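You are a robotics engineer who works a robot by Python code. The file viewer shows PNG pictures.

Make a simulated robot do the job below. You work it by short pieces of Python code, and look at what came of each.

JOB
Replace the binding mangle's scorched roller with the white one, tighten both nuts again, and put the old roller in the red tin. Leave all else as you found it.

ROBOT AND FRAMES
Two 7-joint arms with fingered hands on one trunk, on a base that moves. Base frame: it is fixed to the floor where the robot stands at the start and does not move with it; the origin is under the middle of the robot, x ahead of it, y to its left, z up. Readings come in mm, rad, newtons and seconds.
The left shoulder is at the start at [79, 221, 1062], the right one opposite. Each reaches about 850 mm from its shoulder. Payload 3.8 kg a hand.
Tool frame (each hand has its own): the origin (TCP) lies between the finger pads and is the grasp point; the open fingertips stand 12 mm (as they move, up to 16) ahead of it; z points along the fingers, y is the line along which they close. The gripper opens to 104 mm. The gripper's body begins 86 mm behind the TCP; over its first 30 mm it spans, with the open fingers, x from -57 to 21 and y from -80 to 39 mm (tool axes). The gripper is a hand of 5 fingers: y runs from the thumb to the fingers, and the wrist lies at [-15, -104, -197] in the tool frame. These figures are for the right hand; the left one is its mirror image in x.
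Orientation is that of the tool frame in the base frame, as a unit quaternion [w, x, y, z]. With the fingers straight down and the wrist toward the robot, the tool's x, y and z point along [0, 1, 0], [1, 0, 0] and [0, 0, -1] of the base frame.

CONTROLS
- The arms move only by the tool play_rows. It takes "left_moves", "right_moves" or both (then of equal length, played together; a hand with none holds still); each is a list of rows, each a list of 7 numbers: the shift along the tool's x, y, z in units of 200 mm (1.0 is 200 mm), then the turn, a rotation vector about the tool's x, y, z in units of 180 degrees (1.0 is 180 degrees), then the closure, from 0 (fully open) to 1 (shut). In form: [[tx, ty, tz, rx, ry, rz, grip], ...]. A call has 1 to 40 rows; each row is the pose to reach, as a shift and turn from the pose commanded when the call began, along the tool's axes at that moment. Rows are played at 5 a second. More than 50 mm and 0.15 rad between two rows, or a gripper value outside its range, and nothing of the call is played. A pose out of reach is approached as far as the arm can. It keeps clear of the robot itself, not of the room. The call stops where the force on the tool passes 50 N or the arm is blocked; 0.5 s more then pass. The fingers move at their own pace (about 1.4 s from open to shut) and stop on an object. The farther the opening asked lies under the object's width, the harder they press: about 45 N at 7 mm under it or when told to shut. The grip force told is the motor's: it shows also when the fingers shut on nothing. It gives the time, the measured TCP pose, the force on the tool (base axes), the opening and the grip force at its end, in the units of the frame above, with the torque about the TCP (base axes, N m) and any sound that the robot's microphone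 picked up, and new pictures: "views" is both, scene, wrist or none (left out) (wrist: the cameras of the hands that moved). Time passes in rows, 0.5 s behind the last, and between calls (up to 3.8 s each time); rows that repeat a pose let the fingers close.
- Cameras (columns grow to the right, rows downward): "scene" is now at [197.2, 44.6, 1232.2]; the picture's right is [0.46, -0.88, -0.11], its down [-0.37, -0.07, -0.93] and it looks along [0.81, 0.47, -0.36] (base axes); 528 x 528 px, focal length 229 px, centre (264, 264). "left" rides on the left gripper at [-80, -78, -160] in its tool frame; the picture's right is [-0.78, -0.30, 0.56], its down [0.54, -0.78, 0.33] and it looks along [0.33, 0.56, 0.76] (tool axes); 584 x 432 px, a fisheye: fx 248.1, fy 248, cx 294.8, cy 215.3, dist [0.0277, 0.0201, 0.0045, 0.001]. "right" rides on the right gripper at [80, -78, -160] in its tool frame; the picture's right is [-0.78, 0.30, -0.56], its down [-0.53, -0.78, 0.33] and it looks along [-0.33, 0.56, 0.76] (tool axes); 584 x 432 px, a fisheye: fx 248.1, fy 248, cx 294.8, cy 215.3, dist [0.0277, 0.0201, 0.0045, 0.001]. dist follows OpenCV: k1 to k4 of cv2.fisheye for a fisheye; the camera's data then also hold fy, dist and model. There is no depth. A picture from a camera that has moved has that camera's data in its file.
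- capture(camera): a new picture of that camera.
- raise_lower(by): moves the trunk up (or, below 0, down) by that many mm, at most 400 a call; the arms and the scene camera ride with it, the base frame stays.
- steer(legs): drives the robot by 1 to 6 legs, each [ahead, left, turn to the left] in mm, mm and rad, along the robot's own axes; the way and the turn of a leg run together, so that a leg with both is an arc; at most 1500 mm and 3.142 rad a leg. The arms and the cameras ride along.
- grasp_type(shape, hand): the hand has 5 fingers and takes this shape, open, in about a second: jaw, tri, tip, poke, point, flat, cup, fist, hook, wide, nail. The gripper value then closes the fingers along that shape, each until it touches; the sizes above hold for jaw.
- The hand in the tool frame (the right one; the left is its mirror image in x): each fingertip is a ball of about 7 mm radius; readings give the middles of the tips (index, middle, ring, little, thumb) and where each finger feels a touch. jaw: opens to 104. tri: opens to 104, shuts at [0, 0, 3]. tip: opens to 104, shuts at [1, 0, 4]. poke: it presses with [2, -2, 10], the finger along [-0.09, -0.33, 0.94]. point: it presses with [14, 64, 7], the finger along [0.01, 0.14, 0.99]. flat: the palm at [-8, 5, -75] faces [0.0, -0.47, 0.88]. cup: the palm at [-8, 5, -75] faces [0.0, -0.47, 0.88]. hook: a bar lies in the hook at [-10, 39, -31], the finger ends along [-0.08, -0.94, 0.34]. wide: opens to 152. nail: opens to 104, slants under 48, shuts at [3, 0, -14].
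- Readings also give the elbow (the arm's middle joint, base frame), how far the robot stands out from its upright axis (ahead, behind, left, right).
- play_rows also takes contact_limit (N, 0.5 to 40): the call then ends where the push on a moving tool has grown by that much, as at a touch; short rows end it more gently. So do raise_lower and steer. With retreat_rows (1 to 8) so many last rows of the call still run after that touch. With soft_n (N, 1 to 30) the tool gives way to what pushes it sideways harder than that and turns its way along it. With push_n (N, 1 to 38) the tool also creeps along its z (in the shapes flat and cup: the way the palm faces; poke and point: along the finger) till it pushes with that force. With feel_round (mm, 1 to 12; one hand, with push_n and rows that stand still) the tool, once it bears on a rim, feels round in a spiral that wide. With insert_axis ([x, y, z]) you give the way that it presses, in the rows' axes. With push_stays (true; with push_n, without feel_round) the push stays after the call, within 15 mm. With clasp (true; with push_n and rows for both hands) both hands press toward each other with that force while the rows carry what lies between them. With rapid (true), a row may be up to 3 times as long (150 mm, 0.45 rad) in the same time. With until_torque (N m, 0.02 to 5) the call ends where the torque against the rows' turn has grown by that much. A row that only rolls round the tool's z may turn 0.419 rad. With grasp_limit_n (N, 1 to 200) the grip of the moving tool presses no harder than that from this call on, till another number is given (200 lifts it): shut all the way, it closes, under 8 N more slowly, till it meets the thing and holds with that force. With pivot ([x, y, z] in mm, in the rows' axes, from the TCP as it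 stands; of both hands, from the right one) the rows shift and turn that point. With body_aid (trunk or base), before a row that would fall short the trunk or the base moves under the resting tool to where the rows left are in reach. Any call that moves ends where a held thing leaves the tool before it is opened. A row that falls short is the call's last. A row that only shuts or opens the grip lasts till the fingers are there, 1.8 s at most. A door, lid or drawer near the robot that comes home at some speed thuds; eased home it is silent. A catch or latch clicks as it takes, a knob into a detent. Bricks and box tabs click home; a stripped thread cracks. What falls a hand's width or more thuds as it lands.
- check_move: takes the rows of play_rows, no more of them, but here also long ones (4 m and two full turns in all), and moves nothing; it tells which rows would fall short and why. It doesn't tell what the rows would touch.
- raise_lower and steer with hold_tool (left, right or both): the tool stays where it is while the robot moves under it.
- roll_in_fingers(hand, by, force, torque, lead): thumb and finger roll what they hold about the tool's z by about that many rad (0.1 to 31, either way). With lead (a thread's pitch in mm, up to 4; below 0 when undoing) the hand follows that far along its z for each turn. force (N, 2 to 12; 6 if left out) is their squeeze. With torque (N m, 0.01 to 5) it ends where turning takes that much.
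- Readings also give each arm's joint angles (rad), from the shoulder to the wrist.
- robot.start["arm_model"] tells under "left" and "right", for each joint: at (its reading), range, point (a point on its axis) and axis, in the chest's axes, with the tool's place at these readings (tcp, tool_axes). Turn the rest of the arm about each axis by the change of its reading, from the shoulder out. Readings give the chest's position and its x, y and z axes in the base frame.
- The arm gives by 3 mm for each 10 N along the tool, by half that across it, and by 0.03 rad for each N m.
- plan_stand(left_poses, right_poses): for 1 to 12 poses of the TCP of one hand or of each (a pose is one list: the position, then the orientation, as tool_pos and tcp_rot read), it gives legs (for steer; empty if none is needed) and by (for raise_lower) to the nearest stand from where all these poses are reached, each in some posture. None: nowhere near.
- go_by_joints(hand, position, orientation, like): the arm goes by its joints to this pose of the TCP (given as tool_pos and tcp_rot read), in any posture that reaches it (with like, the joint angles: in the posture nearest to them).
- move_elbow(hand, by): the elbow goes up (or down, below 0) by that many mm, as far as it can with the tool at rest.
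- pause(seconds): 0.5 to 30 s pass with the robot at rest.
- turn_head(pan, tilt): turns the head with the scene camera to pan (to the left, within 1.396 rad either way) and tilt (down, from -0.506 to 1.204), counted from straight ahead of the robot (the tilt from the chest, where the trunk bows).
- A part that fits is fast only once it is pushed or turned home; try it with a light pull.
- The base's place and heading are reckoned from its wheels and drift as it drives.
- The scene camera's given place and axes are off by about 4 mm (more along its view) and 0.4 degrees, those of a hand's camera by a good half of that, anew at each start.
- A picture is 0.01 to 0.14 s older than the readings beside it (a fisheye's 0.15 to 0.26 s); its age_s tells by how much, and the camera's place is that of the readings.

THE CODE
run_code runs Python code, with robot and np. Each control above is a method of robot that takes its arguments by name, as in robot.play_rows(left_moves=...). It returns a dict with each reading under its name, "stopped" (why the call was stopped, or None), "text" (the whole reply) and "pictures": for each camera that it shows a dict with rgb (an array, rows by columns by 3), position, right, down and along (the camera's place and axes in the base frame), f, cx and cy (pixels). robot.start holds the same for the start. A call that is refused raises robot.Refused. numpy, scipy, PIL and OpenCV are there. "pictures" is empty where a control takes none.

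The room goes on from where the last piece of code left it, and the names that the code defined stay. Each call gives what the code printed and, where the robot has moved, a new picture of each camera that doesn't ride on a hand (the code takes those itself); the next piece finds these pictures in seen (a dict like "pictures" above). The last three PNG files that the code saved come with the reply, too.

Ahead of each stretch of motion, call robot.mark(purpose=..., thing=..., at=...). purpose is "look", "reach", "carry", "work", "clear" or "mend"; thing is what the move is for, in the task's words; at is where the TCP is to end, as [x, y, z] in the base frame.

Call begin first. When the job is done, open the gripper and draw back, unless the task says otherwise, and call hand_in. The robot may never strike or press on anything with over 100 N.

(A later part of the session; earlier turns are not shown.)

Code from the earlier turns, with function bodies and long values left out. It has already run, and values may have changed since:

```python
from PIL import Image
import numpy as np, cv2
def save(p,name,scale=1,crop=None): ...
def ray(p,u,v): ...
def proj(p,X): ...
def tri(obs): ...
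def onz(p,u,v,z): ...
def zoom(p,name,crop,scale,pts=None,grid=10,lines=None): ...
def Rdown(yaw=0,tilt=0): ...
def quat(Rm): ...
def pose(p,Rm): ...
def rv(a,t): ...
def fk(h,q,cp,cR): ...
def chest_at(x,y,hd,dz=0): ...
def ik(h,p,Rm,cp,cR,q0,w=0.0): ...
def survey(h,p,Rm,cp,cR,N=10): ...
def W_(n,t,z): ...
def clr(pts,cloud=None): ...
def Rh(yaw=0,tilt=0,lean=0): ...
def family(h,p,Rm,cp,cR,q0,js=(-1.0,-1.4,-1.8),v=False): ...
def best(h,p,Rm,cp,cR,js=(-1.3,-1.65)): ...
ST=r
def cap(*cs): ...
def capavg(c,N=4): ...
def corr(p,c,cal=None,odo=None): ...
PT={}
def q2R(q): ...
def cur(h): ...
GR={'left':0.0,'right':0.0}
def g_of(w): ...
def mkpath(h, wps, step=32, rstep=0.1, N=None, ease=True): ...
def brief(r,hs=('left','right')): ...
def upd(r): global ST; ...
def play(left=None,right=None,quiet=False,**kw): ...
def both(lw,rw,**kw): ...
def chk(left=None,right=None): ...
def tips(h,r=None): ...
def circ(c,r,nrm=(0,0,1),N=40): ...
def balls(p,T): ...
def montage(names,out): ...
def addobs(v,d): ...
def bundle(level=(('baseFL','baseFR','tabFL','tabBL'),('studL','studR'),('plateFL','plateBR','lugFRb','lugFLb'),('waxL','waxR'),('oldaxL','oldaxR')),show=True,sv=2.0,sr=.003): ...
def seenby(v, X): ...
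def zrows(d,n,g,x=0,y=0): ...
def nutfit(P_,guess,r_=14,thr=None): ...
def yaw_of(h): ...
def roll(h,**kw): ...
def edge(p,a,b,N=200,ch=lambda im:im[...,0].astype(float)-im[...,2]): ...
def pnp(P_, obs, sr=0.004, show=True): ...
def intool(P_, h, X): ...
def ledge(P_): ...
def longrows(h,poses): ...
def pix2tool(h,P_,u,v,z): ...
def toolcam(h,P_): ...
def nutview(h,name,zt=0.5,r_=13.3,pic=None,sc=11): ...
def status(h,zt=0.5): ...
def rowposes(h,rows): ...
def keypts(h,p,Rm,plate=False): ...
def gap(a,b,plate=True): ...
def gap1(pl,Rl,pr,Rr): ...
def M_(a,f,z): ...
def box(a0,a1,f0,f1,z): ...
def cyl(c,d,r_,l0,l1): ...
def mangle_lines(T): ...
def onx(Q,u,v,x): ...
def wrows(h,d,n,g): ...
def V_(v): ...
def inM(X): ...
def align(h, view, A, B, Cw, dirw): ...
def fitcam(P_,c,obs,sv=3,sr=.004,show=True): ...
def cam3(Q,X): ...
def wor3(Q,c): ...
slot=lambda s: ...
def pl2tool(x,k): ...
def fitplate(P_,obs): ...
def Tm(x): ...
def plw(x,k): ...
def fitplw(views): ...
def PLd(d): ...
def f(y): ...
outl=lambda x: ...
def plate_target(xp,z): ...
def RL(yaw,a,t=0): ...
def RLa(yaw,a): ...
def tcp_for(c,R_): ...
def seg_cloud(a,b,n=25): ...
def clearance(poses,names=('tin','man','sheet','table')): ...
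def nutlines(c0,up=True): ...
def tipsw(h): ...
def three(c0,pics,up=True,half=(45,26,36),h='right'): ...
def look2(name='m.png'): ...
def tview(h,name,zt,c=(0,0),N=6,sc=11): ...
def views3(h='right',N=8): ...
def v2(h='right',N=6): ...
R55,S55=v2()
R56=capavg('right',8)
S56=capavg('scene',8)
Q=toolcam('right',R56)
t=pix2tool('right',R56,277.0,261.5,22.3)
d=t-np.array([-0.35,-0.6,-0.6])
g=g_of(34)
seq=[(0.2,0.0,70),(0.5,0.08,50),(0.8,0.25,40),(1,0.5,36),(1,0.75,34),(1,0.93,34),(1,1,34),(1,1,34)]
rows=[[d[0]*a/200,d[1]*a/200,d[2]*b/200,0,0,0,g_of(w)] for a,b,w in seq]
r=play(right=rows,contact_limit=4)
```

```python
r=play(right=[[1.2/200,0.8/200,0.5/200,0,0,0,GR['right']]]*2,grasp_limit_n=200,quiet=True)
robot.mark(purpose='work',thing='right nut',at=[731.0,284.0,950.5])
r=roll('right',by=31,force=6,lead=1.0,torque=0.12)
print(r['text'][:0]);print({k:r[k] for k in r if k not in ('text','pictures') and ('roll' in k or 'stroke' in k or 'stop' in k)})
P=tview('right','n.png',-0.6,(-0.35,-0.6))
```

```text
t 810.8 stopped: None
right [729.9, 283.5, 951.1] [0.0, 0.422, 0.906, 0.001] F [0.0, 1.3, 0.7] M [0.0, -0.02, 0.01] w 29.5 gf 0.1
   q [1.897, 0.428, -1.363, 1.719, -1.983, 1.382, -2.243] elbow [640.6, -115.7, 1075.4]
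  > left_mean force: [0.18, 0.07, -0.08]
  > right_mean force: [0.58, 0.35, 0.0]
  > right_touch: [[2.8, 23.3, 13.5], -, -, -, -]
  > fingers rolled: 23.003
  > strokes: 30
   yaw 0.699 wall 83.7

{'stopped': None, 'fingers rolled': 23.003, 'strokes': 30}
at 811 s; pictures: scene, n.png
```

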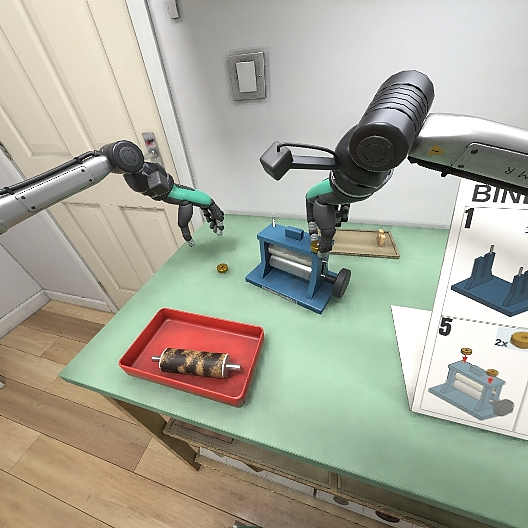

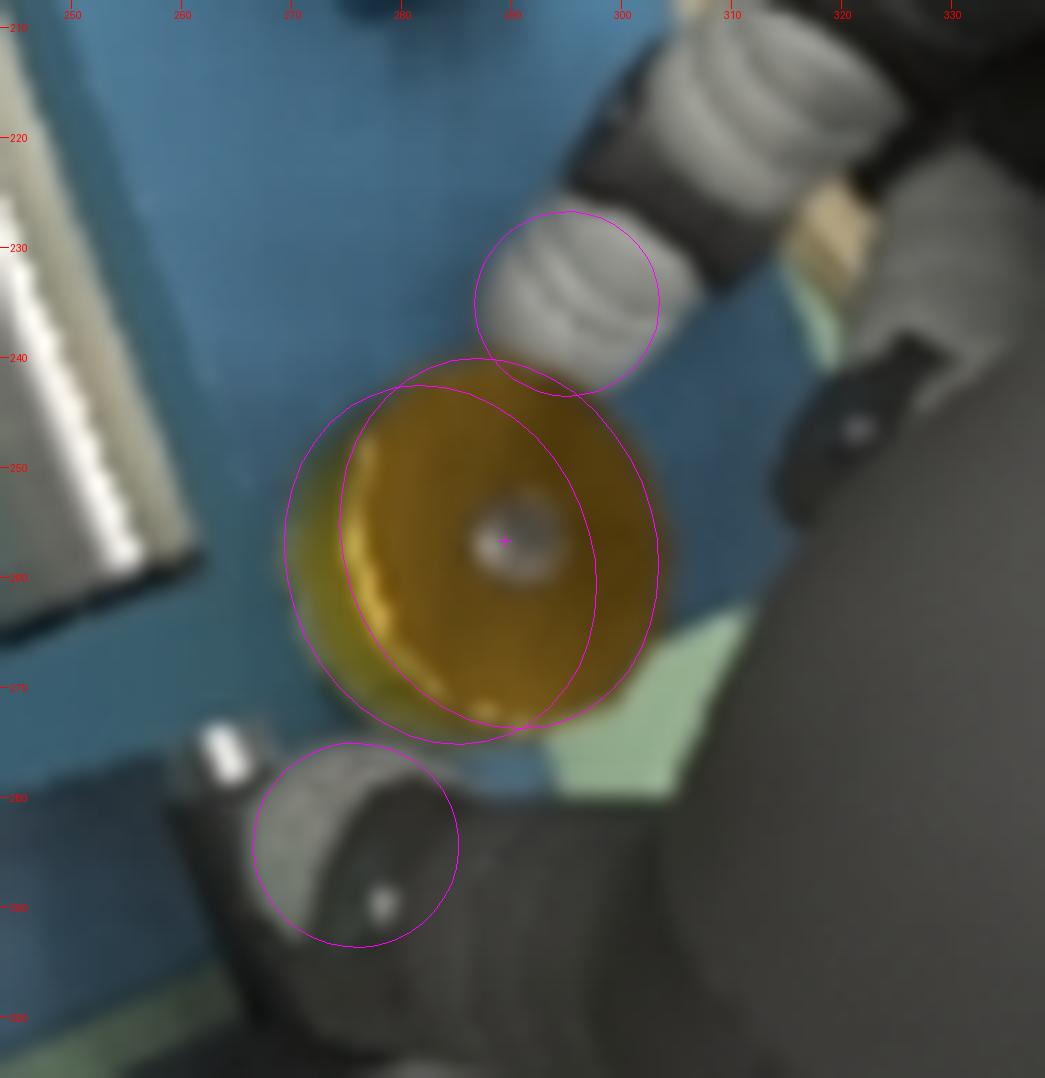

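```python
r=roll('right',by=20,force=8,lead=0.1,torque=0.35)
print({k:r[k] for k in r if k not in ('text','pictures') and ('roll' in k or 'stroke' in k or 'stop' in k or 'heard' in k)})
print(r['text'][-600:])
P=tview('right','n.png',-0.3,(-0.35,-0.6))
```

```text
t 873.5 stopped: the twist at the wrist rose to the torque asked for
right [716.6, 272.3, 944.9] [-0.002, 0.999, 0.047, -0.005] F [-0.6, -0.2, 0.1] M [-0.05, 0.02, -0.01] w 36.0 gf 0.1
   q [2.377, -0.356, -2.288, 0.766, -0.892, 1.988, -0.571] elbow [542.6, 79.3, 1167.5]
  > left_mean force: [-0.13, -0.06, 0.12]
  > right_mean force: [-1.25, -1.61, 0.48]
  > fingers rolled: 6.44
  > strokes: 10
  > stopped: the twist at the wrist rose to the torque asked for
   yaw -1.477 wall 125.1
{'stopped': 'the twist at the wrist rose to the torque asked for', 'fingers rolled': 6.44, 'strokes': 10}
s: [[-0.2, 25.2, 3.5], [-8.4, -4.1, -46.8], [-25.1, -7.0, -55.5], [-37.5, -8.3, -61.5], [0.4, -25.1, 3.1]]
right_joint angles: [2.377, -0.356, -2.288, 0.766, -0.892, 1.988, -0.571]
right_elbow: [542.6, 79.3, 1167.5]
trunk travel left (down, up): [-135.0, 321.0]
robot x, y, heading: [200.1, 76.1, 0.299]
stands out: [704.0, 376.0, 535.0, 339.0]
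chest position: [249.9, 93.1, 1054.4]
chest axes: [[0.9209, 0.2848, -0.2661], [-0.2955, 0.9553, -0.0002], [0.2541, 0.0788, 0.964]]
head pan, tilt: [0.271, 0.421]
fingers rolled: 6.44
strokes: 10
stopped: the twist at the wrist rose to the torque asked for
at 874 s; pictures: scene, n.png
```

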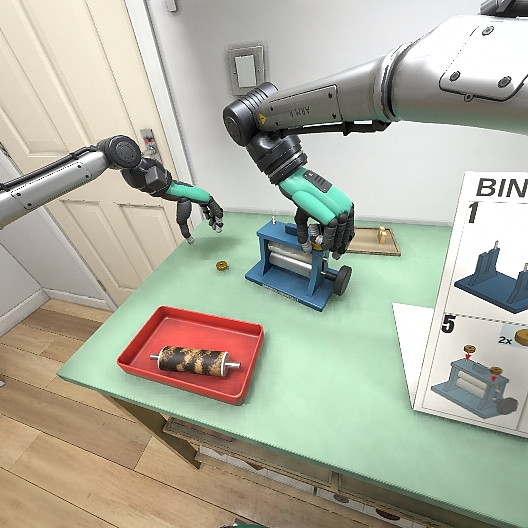

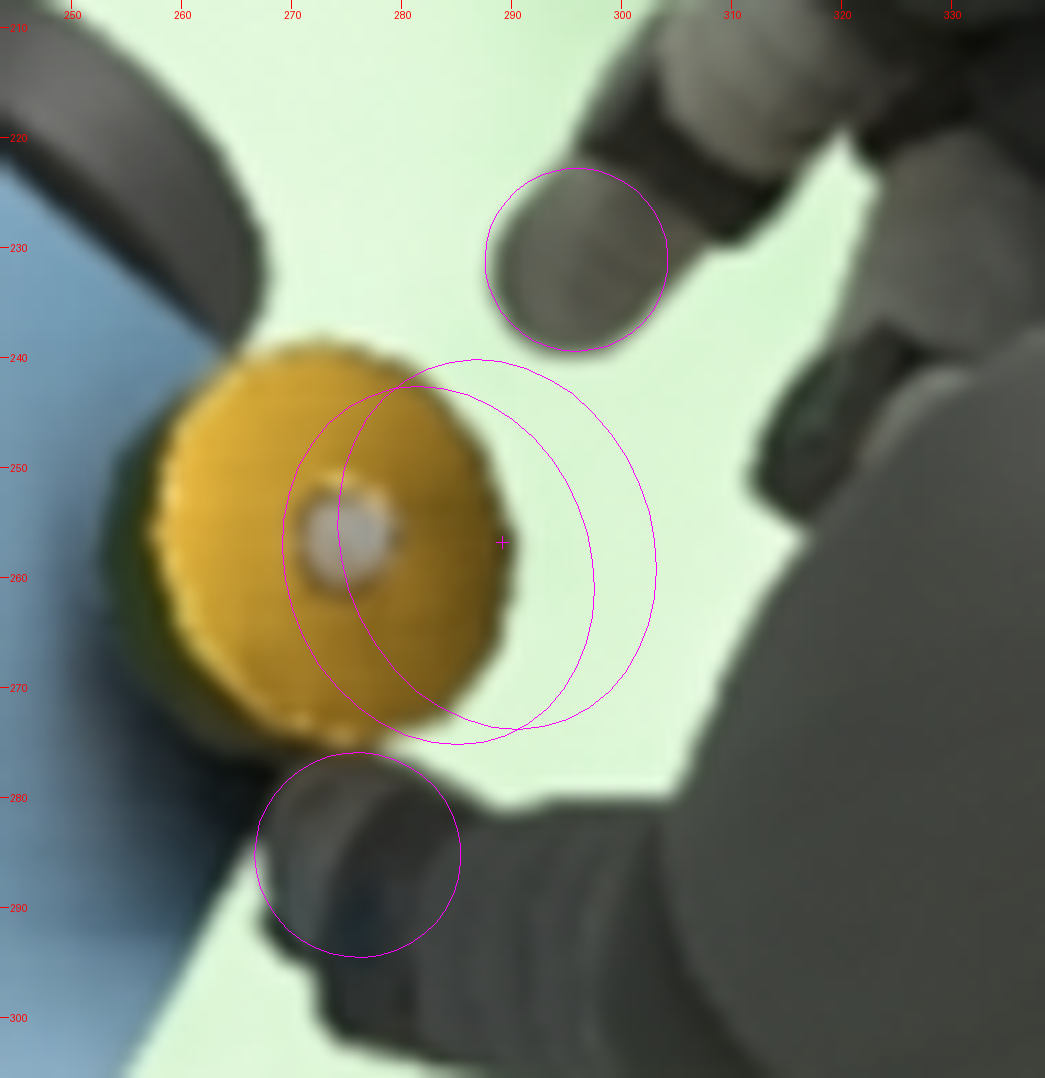

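```python
S57=capavg('scene',8);R57=capavg('right',6);L57=capavg('left',6);CS=corr(S57,'scene')
keys=['studL','studR','baseFL','baseFR','plateFL','lugFRb','lugFLb','bFRt','bFLt']
zoom(CS,'s.png',(240,205,360,325),9,pts=[PT[k] for k in keys])
zoom(corr(S56,'scene'),'s0.png',(240,205,360,325),9,pts=[PT[k] for k in keys])
Image.fromarray(R57['rgb']).resize((1168,864),Image.LANCZOS).save('r.png')
print(r['text'][:1500])
```

```text
time: 873.5
left_tool_pos: [715.5, 562.7, 899.4]
left_tcp_rot: [-0.001, 0.806, 0.592, 0.0]
left_wrist_force: [0.1, 0.9, 0.2]
left_mean force: [-0.13, -0.06, 0.12]
left_moment: [0.02, 0.0, -0.02]
left_gripper_width: 55.7
left_gripper_force: 0.1
left_shape: jaw
left_fingertips: [[-5.7, 35.0, 3.7], [11.0, 35.1, 3.8], [28.0, 35.0, 0.9], [43.2, 38.1, -12.3], [0.1, -36.7, 2.7]]
left_joint angles: [1.82, 1.115, -1.393, 1.484, 1.705, -1.103, -0.26]
left_elbow: [296.4, 599.6, 1046.7]
right_tool_pos: [716.6, 272.3, 944.9]
right_tcp_rot: [-0.002, 0.999, 0.047, -0.005]
right_wrist_force: [-0.6, -0.2, 0.1]
right_mean force: [-1.25, -1.61, 0.48]
right_moment: [-0.05, 0.02, -0.01]
right_gripper_width: 36.0
right_gripper_force: 0.1
right_shape: tip
right_fingertips: [[-0.2, 25.2, 3.5], [-8.4, -4.1, -46.8], [-25.1, -7.0, -55.5], [-37.5, -8.3, -61.5], [0.4, -25.1, 3.1]]
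right_joint angles: [2.377, -0.356, -2.288, 0.766, -0.892, 1.988, -0.571]
right_elbow: [542.6, 79.3, 1167.5]
trunk travel left (down, up): [-135.0, 321.0]
robot x, y, heading: [200.1, 76.1, 0.299]
stands out: [704.0, 376.0, 535.0, 339.0]
chest position: [249.9, 93.1, 1054.4]
chest axes: [[0.9209, 0.2848, -0.2661], [-0.2955, 0.9553, -0.0002], [0.2541, 0.0788, 0.964]]
head pan, tilt: [0.271, 0.421]
fingers rolled: 6.44
strokes: 10
stopped: the twist at the wrist rose to the torque asked for
at 874 s; pictures: s.png, s0.png, r.png
```

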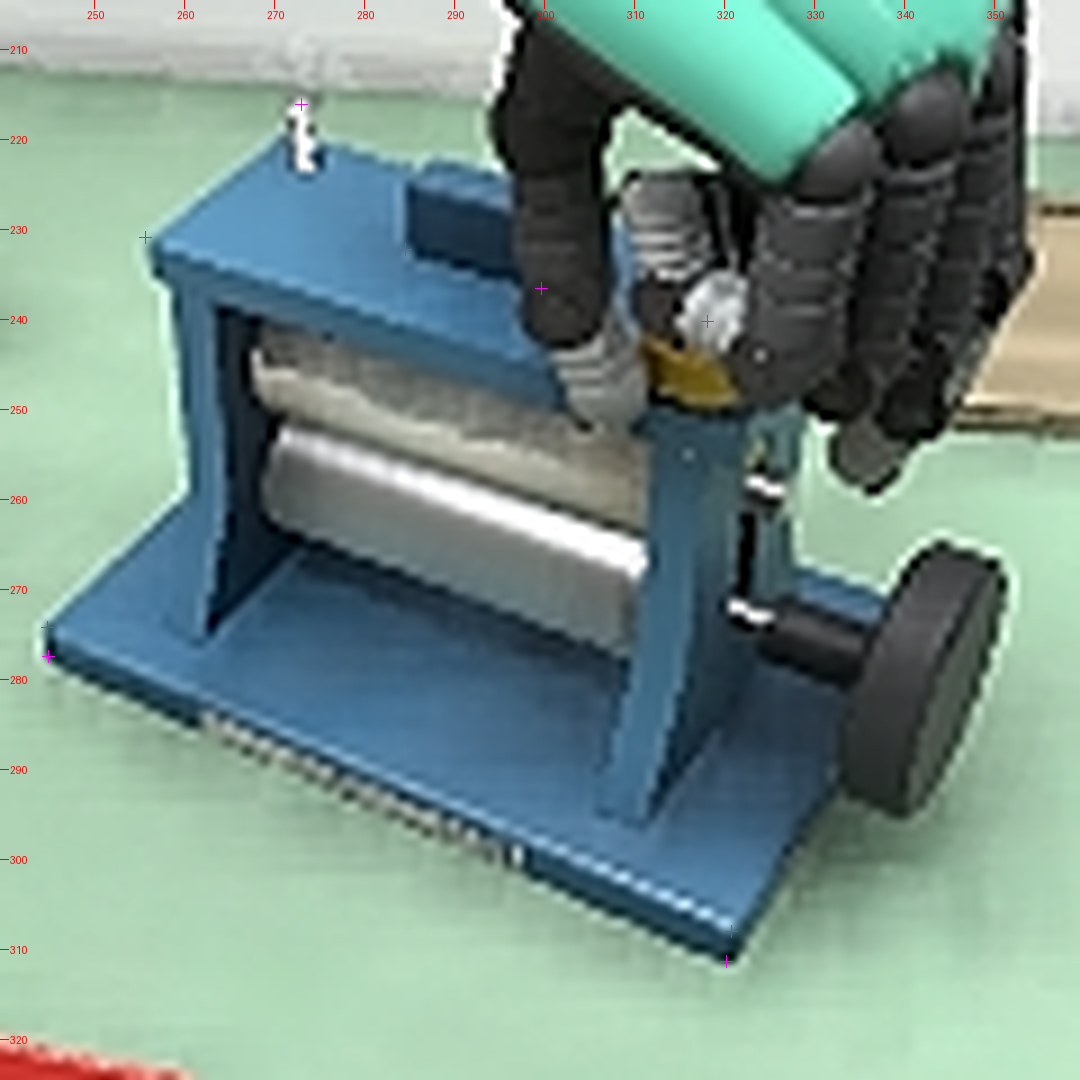

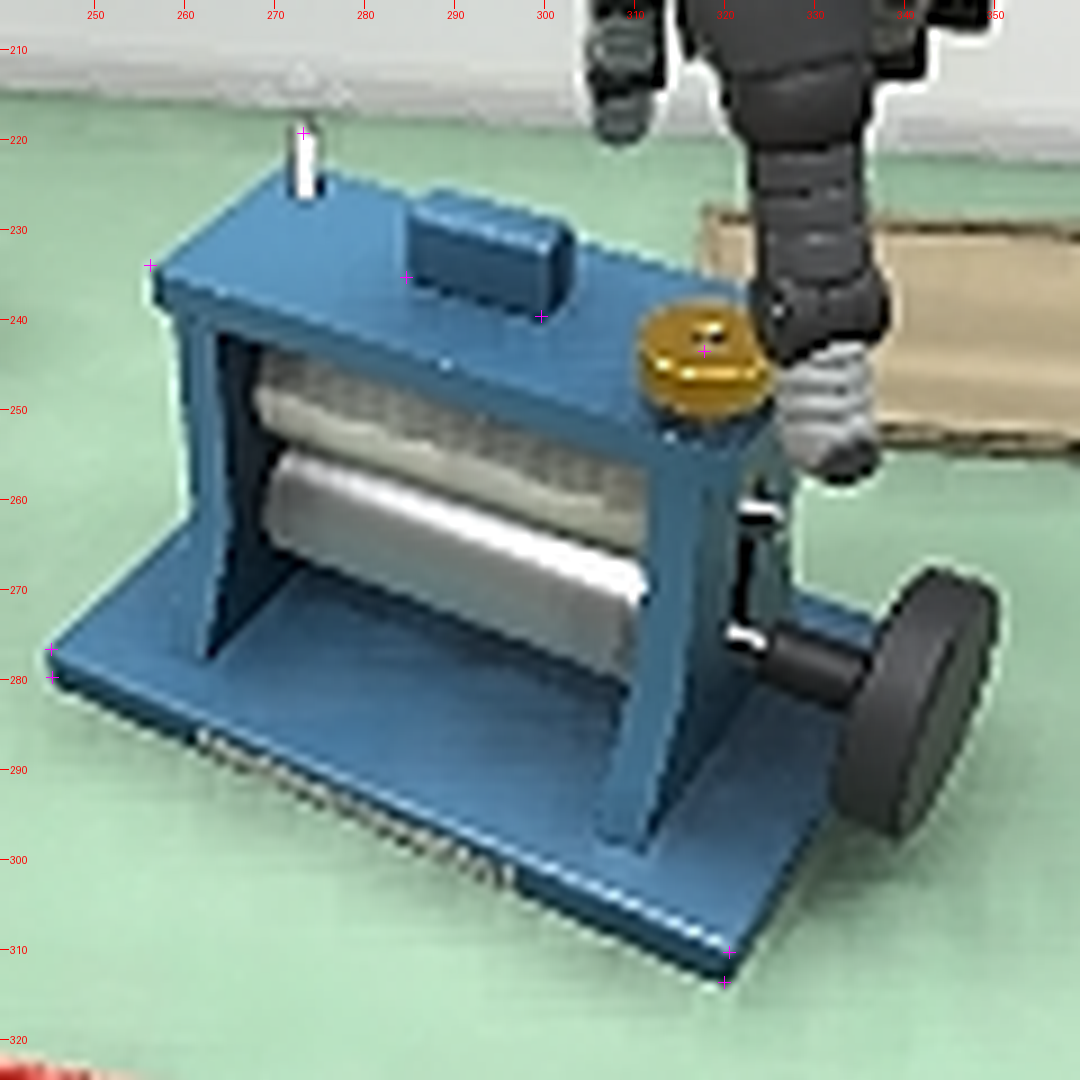

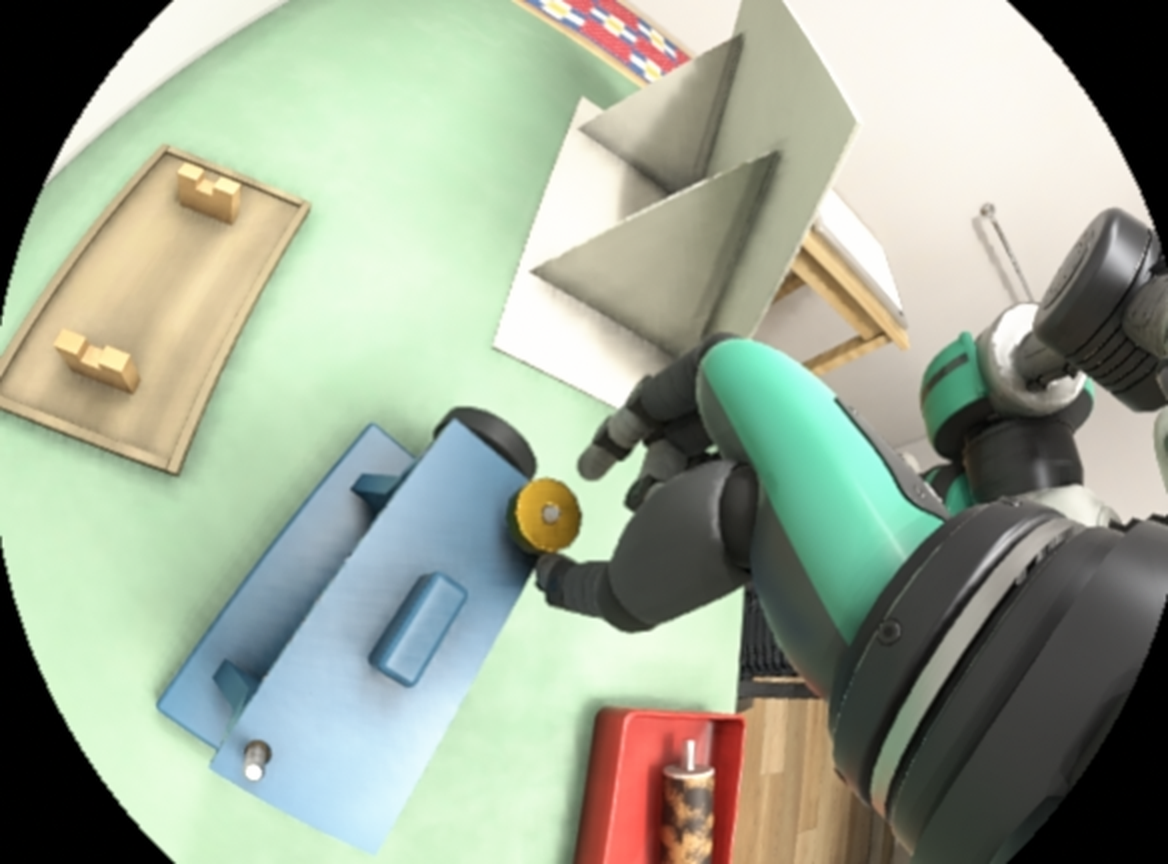

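```python
GR['right']=g_of(36)
p,Rm=cur('right')
HV=np.array([730.6,283.0,977.0])
wps=[(p+[-1,0,12],Rh(-1.42),g_of(40)),(np.array([720,276,975.]),Rh(-1.1),g_of(50)),(np.array([728,281,980.]),Rh(-0.3),g_of(70)),(HV,Rh(0.6),g_of(90))]
rows=mkpath('right',wps,step=6,rstep=0.135);print(len(rows))
clearance(rowposes('right',rows));print(gap(None,rows,plate=False));chk(right=rows)
for (a,b) in rowposes('right',rows)[:8]: print(a.round(1),round(float(np.arctan2(b[1,1],b[0,1])),2))
```

```text
25
tin [144, 145, 146, 148, 150, 152, 154, 156, 156, 156, 156, 156, 156, 156, 156, 156, 157, 158, 158, 159, 160, 161, 162, 163, 164]
man [3, 6, 8, 12, 16, 20, 25, 27, 29, 30, 29, 29, 29, 29, 29, 28, 28, 29, 29, 28, 28, 28, 28, 28, 27]
sheet [80, 81, 81, 81, 81, 81, 82, 84, 87, 89, 84, 81, 79, 80, 82, 85, 89, 92, 93, 91, 90, 85, 79, 75, 71]
table [142, 145, 148, 151, 155, 160, 165, 169, 171, 172, 173, 174, 175, 175, 175, 175, 175, 175, 174, 174, 174, 173, 173, 172, 172]
[100, 101, 102, 103, 105, 107, 110, 113, 117, 122, 120, 112, 107, 104, 103, 105, 109, 114, 120, 127, 135, 141, 148, 153, 158]
every row is in reach
right fingertips at the last pose, as now bent (base frame): [[751.0, 297.0, 973.0], [732.0, 273.0, 1024.0], [739.0, 258.0, 1033.0], [745.0, 248.0, 1039.0], [710.0, 269.0, 974.0]]
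[716.2 272.3 947.1] -1.47
[715.9 272.3 949.7] -1.47
[715.7 272.3 952.7] -1.45
[715.6 272.3 956.2] -1.43
[715.8 272.5 960.3] -1.39
[716.7 273.3 965.2] -1.33
[718.  274.4 970.3] -1.24
[719.5 275.6 974.2] -1.14
at 874 s; pictures: scene
```

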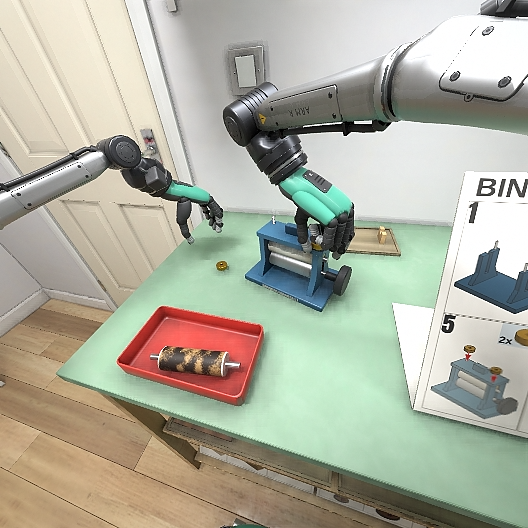

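```python
robot.mark(purpose='mend',thing='right nut',at=[730.6,283.0,977.0])
r=play(right=rows+[rows[-1]])
r=upd(robot.grasp_type(shape='tri',hand='right'));GR['right']=0.0;brief(r,['right'])
R58=capavg('right',8);S58=capavg('scene',8);p,Rm=cur('right')
Q=toolcam('right',R58);zoom(Q,'a.png',(245,228,310,290),16)
zoom(corr(S58,'scene'),'b.png',(302,228,336,262),28,pts=[PT['studR']])
```

```text
t 878.9 stopped: None
right [730.7, 282.5, 978.2] [0.002, 0.465, 0.885, -0.001] F [-0.4, -0.2, 0.3] M [0.0, 0.01, -0.03] w 91.3 gf 0.0
   q [2.293, 0.408, -1.698, 1.688, -1.705, 1.225, -2.096] elbow [618.4, -115.8, 1160.7]
  > right joints allow a turn about the tool's z of: [1.92, -0.698]
t 879.8 stopped: None
right [730.6, 282.6, 978.2] [0.002, 0.465, 0.885, -0.001] F [-0.3, 0.0, -0.3] M [-0.01, -0.01, -0.01] w 97.5 gf 0.1
   q [2.293, 0.408, -1.698, 1.688, -1.705, 1.225, -2.094] elbow [618.4, -115.8, 1160.7]
at 880 s; pictures: scene, a.png, b.png
```

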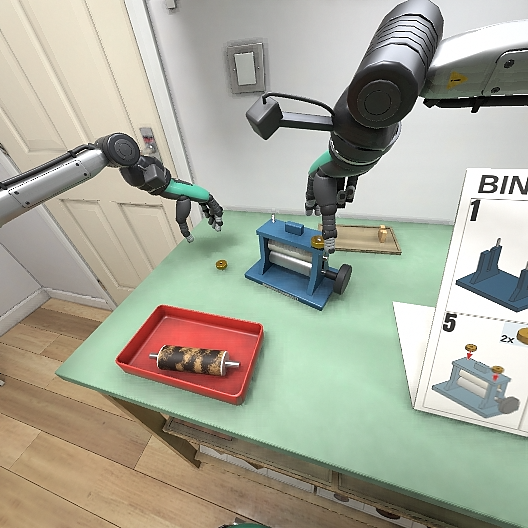

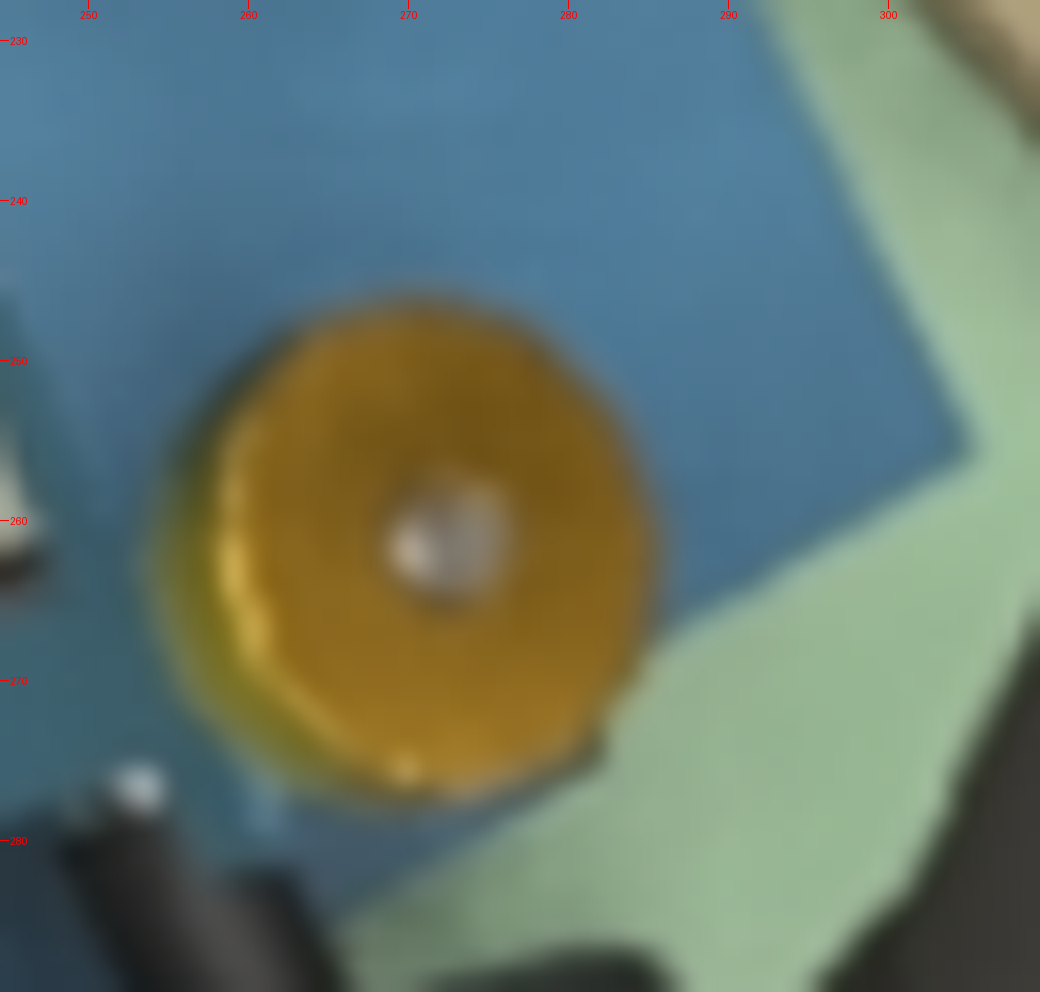

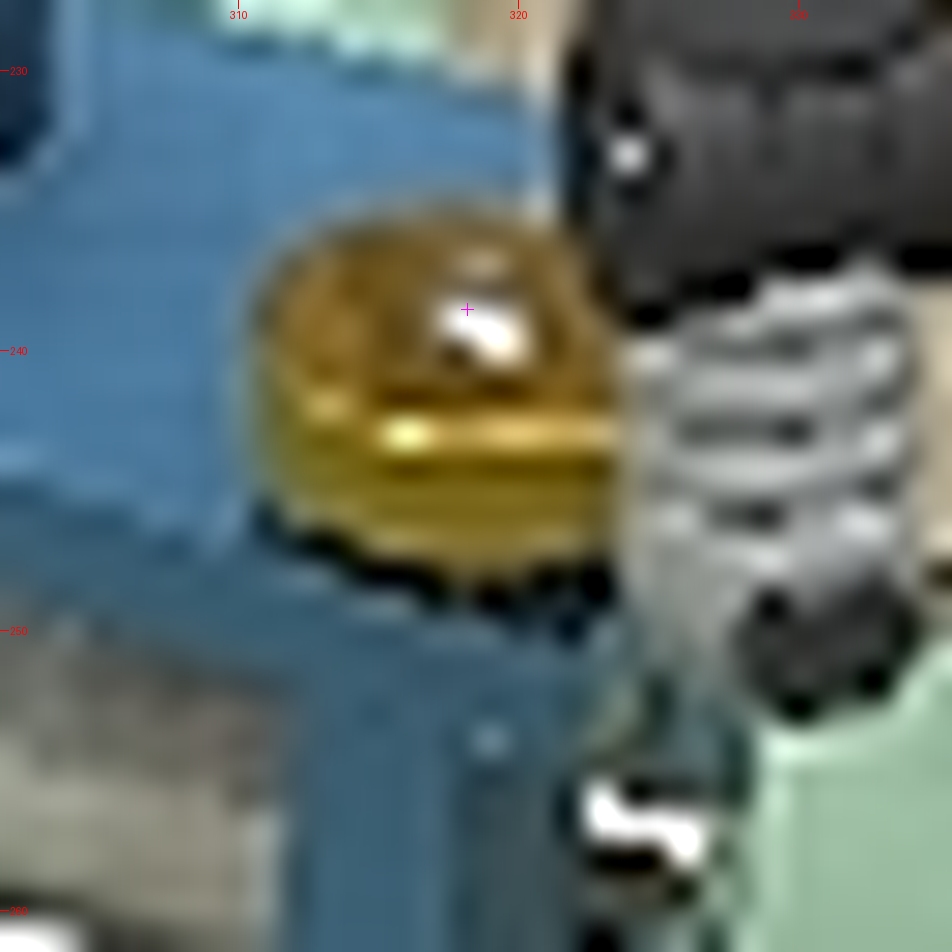

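```python
t=pix2tool('right',R58,272.2,261.8,26.5);print(t)
d=t-np.array([-1.2,0.0,0.4]);print(d)
robot.mark(purpose='work',thing='right nut',at=[float(x) for x in p+Rm@d])
seq=[(0.2,0.0,70),(0.5,0.08,50),(0.8,0.25,40),(1,0.5,35),(1,0.75,33),(1,0.93,33),(1,1,33),(1,1,33)]
rows=[[d[0]*a/200,d[1]*a/200,d[2]*b/200,0,0,0,g_of(w)] for a,b,w in seq]
r=play(right=rows,contact_limit=4)
print(ST['right_fingertips'])
P=tview('right','n.png',0.4,(-1.2,0))
```

```text
[ 0.2  0.1 26.5]
[ 1.4  0.1 26.1]
t 882.4 stopped: stopped in row 8 (right hand): the force on the tool changed by as much as was asked; the commanded pose now lies on the row's line, as far along as the tool got
right [728.0, 283.7, 954.9] [0.002, 0.465, 0.885, -0.001] F [0.2, 0.2, 0.5] M [-0.04, 0.01, 0.03] w 32.3 gf 0.0
   q [2.274, 0.405, -1.74, 1.716, -1.742, 1.185, -2.054] elbow [620.6, -111.4, 1154.1]
  > right joints allow a turn about the tool's z of: [1.92, -0.698]
  > stopped in row 8 (right hand): the force on the tool changed by as much as was asked; the commanded pose now lies on the row's line, as far along as the tool got
[[8.8, 23.2, 3.8], [-10.2, 22.5, 4.4], [-24.6, -6.7, -55.5], [-36.1, -7.4, -62.0], [-0.1, -25.1, 3.3]]
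at 882 s; pictures: scene, n.png
```

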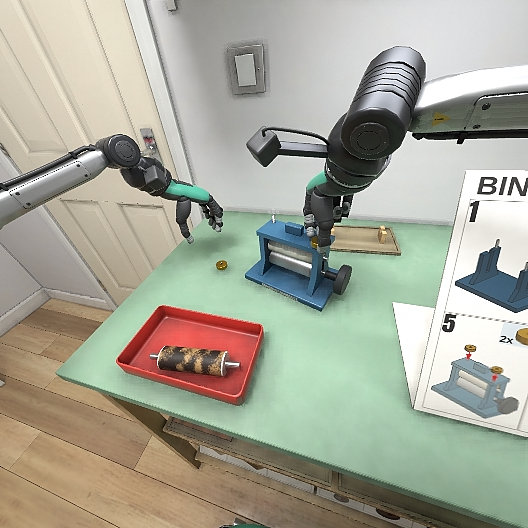

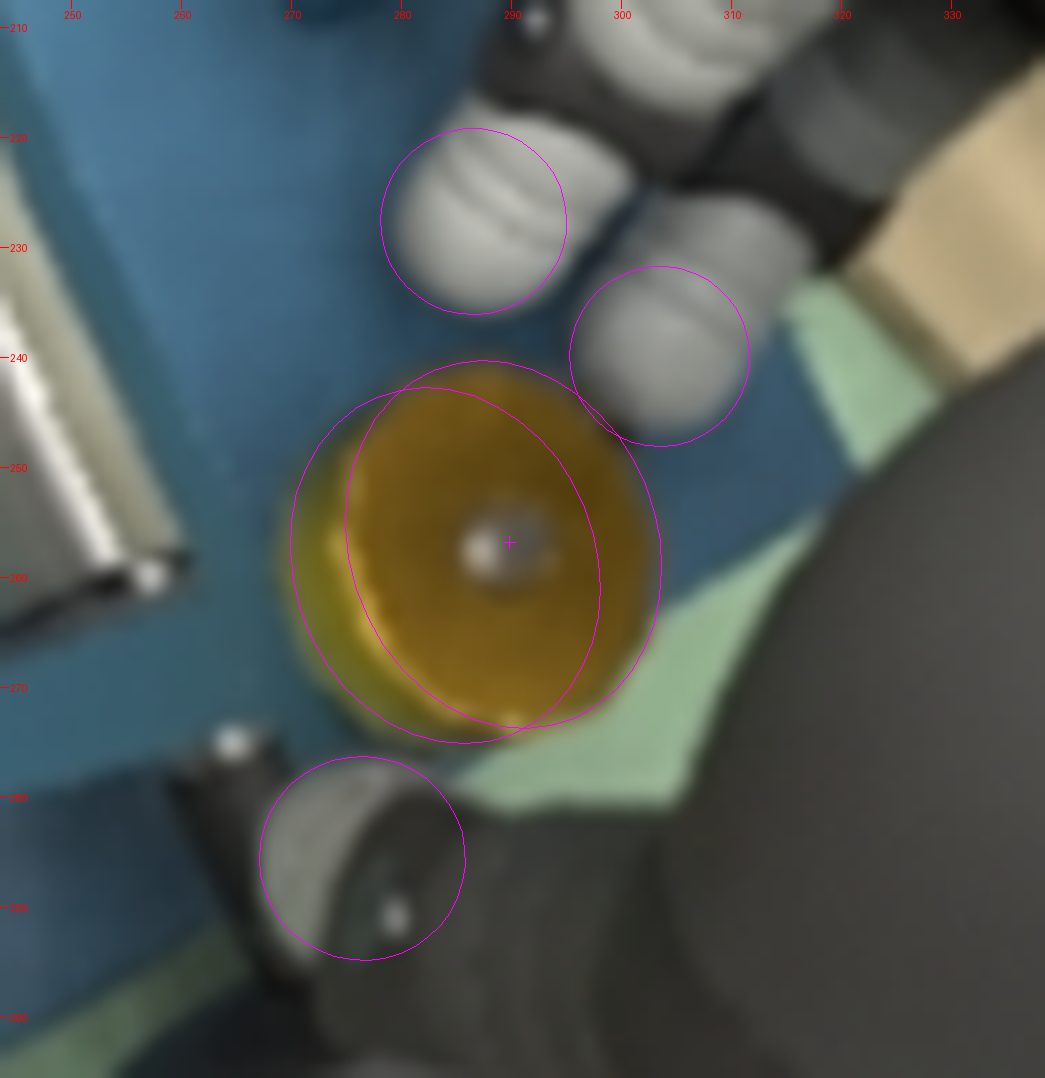

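```python
r=play(right=[[0,0,-0.2/200,0,0,0,1.0]]*4,grasp_limit_n=30)
print(ST['right_fingertips'])
P=tview('right','n.png',0.8,(-1.2,0))
```

```text
t 884.5 stopped: None
right [728.2, 283.5, 956.7] [0.001, 0.467, 0.884, -0.002] F [-0.7, -0.5, 0.5] M [-0.11, 0.04, -0.12] w 14.5 gf 30.2
   q [2.276, 0.405, -1.738, 1.716, -1.738, 1.19, -2.053] elbow [622.6, -115.3, 1155.1]
  > left_mean force: [0.1, -0.11, 0.01]
  > right_mean force: [-1.1, 0.82, 0.45]
  > right_touch: [[9.1, 9.9, 3.4], [-4.4, 14.0, 4.2], -, -, [0.7, -11.6, 3.6]]
  > right joints allow a turn about the tool's z of: [1.92, -0.698]
[[10.9, 13.4, 4.1], [-6.5, 16.8, 3.8], [-25.1, -5.7, -65.4], [-36.8, -6.3, -69.5], [1.5, -15.4, 3.5]]
at 885 s; pictures: scene, n.png
```

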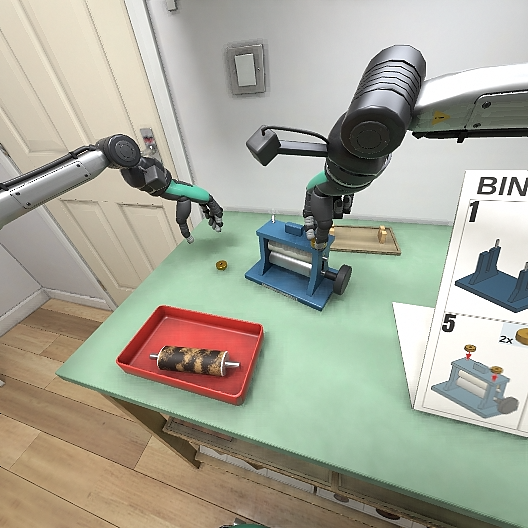

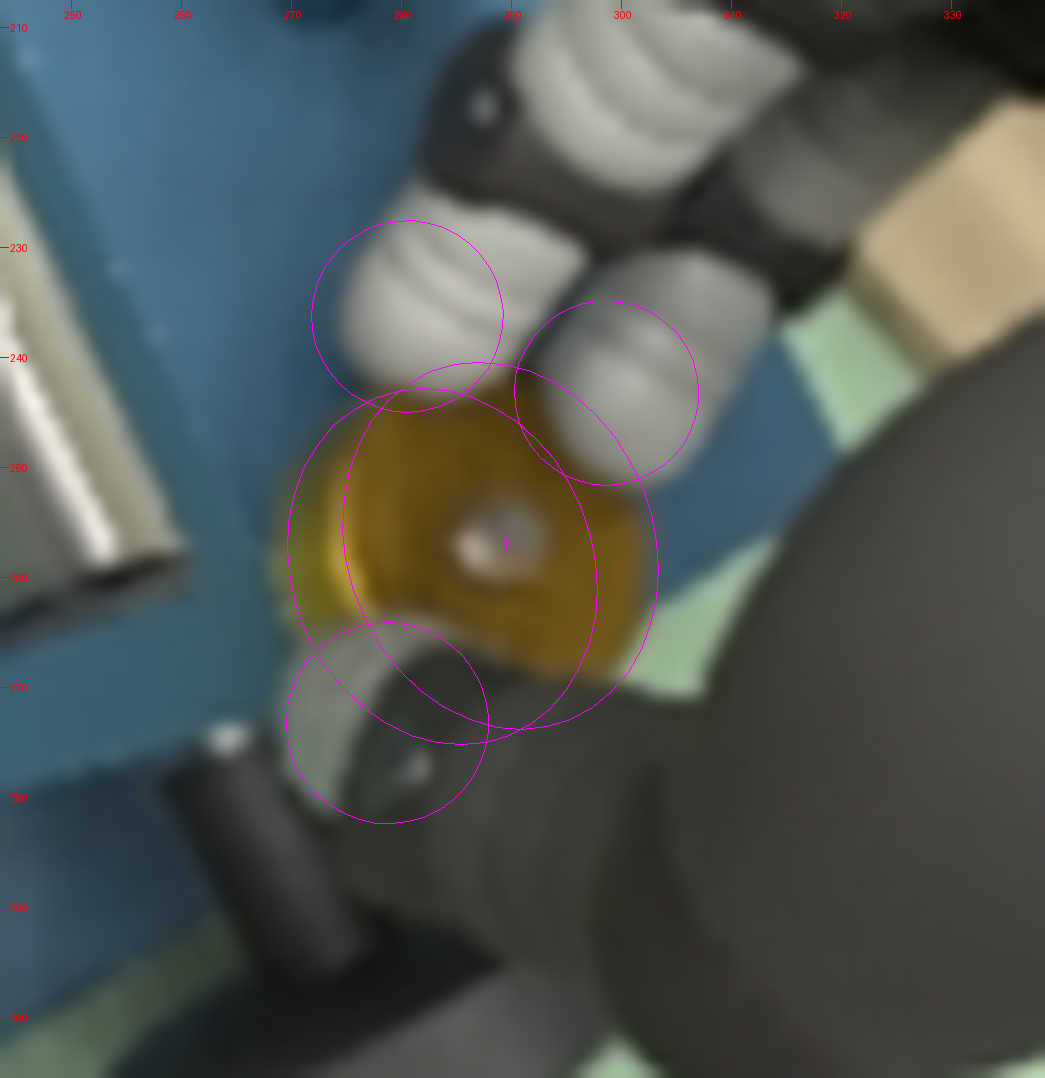

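```python
y0=yaw_of('right')
rows=[[0,0,0,0,0,0.04*(i+1)/np.pi,1.0] for i in range(25)]
r=play(right=rows,until_torque=0.45,pivot=[-0.3,-0.5,0])
print('turned',y0-yaw_of('right'),ST['right_fingertips'])
P2=tview('right','n.png',0.8,(-1.2,0))
```

```text
t 886.9 stopped: stopped in row 10 (right hand): the held thing left the tool; the commanded pose is now the measured one
right [731.7, 287.6, 961.7] [0.004, 0.603, 0.798, 0.007] F [2.1, 3.2, 1.6] M [0.02, -0.02, 0.04] w 9.3 gf 23.1
   q [2.318, 0.3, -1.763, 1.663, -1.777, 1.353, -1.717] elbow [614.8, -87.7, 1168.6]
  > right joints allow a turn about the tool's z of: [1.571, -0.873]
  > stopped in row 10 (right hand): the held thing left the tool; the commanded pose is now the measured one
turned 0.32218197408499416 [[6.9, 2.6, 0.4], [-8.3, 13.4, 2.9], [-25.0, -4.2, -64.7], [-36.8, -6.3, -69.5], [-4.2, 6.1, -4.9]]
at 887 s; pictures: scene, n.png
```

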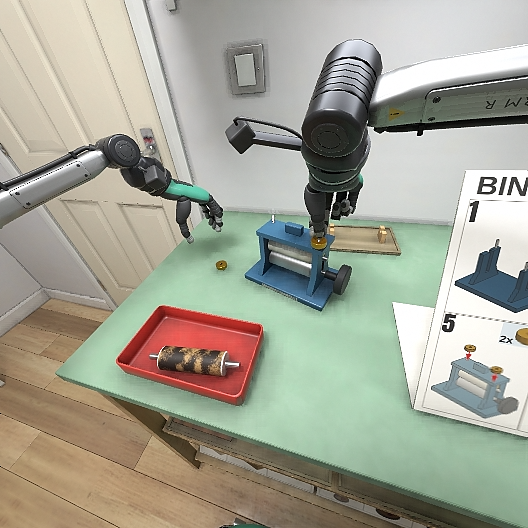

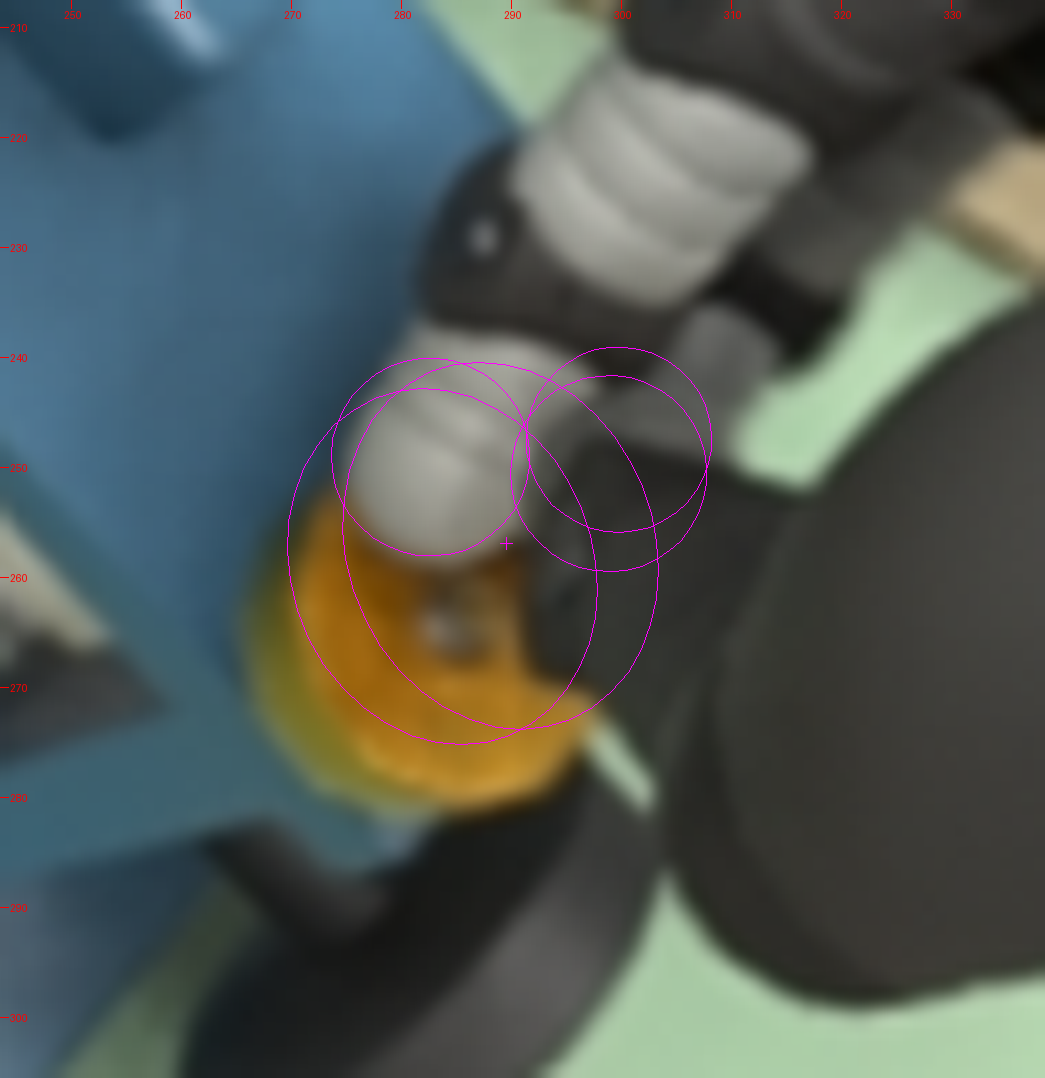

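```python
p,Rm=cur('right')
t=pix2tool('right',P2,284.0,264.5,10.0);print(t, p+Rm@t)
robot.mark(purpose='mend',thing='right nut',at=[729.5,283.0,951.0])
d=np.array([t[0]+0.8,t[1],0])
rows=[[0,0,-1.5/200,0,0,0,g_of(20)],[d[0]*.4/200,d[1]*.4/200,-2/200,0,0,0,g_of(30)],[d[0]*.9/200,d[1]*.9/200,-2/200,0,0,0,g_of(36)],[d[0]/200,d[1]/200,-1/200,0,0,0,g_of(36)],[d[0]/200,d[1]/200,1/200,0,0,0,g_of(36)],[d[0]/200,d[1]/200,3/200,0,0,0,g_of(36)],[d[0]/200,d[1]/200,4/200,0,0,0,g_of(36)],[d[0]/200,d[1]/200,4/200,0,0,0,g_of(36)]]
r=play(right=rows)
print(ST['right_fingertips'])
P=tview('right','n.png',cur('right')[0][2]-951.7,(-0.8,0))
```

```text
[-3.3 -3.9 10. ] [728.9981091  283.42407909 951.63215663]
t 889.4 stopped: None
right [727.7, 284.1, 956.5] [0.002, 0.602, 0.799, 0.005] F [-0.1, 0.0, 0.4] M [0.01, -0.01, 0.03] w 36.5 gf 0.0
   q [2.314, 0.314, -1.768, 1.689, -1.782, 1.353, -1.703] elbow [619.4, -91.3, 1171.2]
  > right joints allow a turn about the tool's z of: [1.571, -0.873]
[[9.2, 24.9, 3.3], [-8.9, 25.3, 4.1], [-24.5, -7.1, -54.9], [-35.9, -8.4, -62.1], [0.2, -25.9, 2.8]]
at 889 s; pictures: scene, n.png
```

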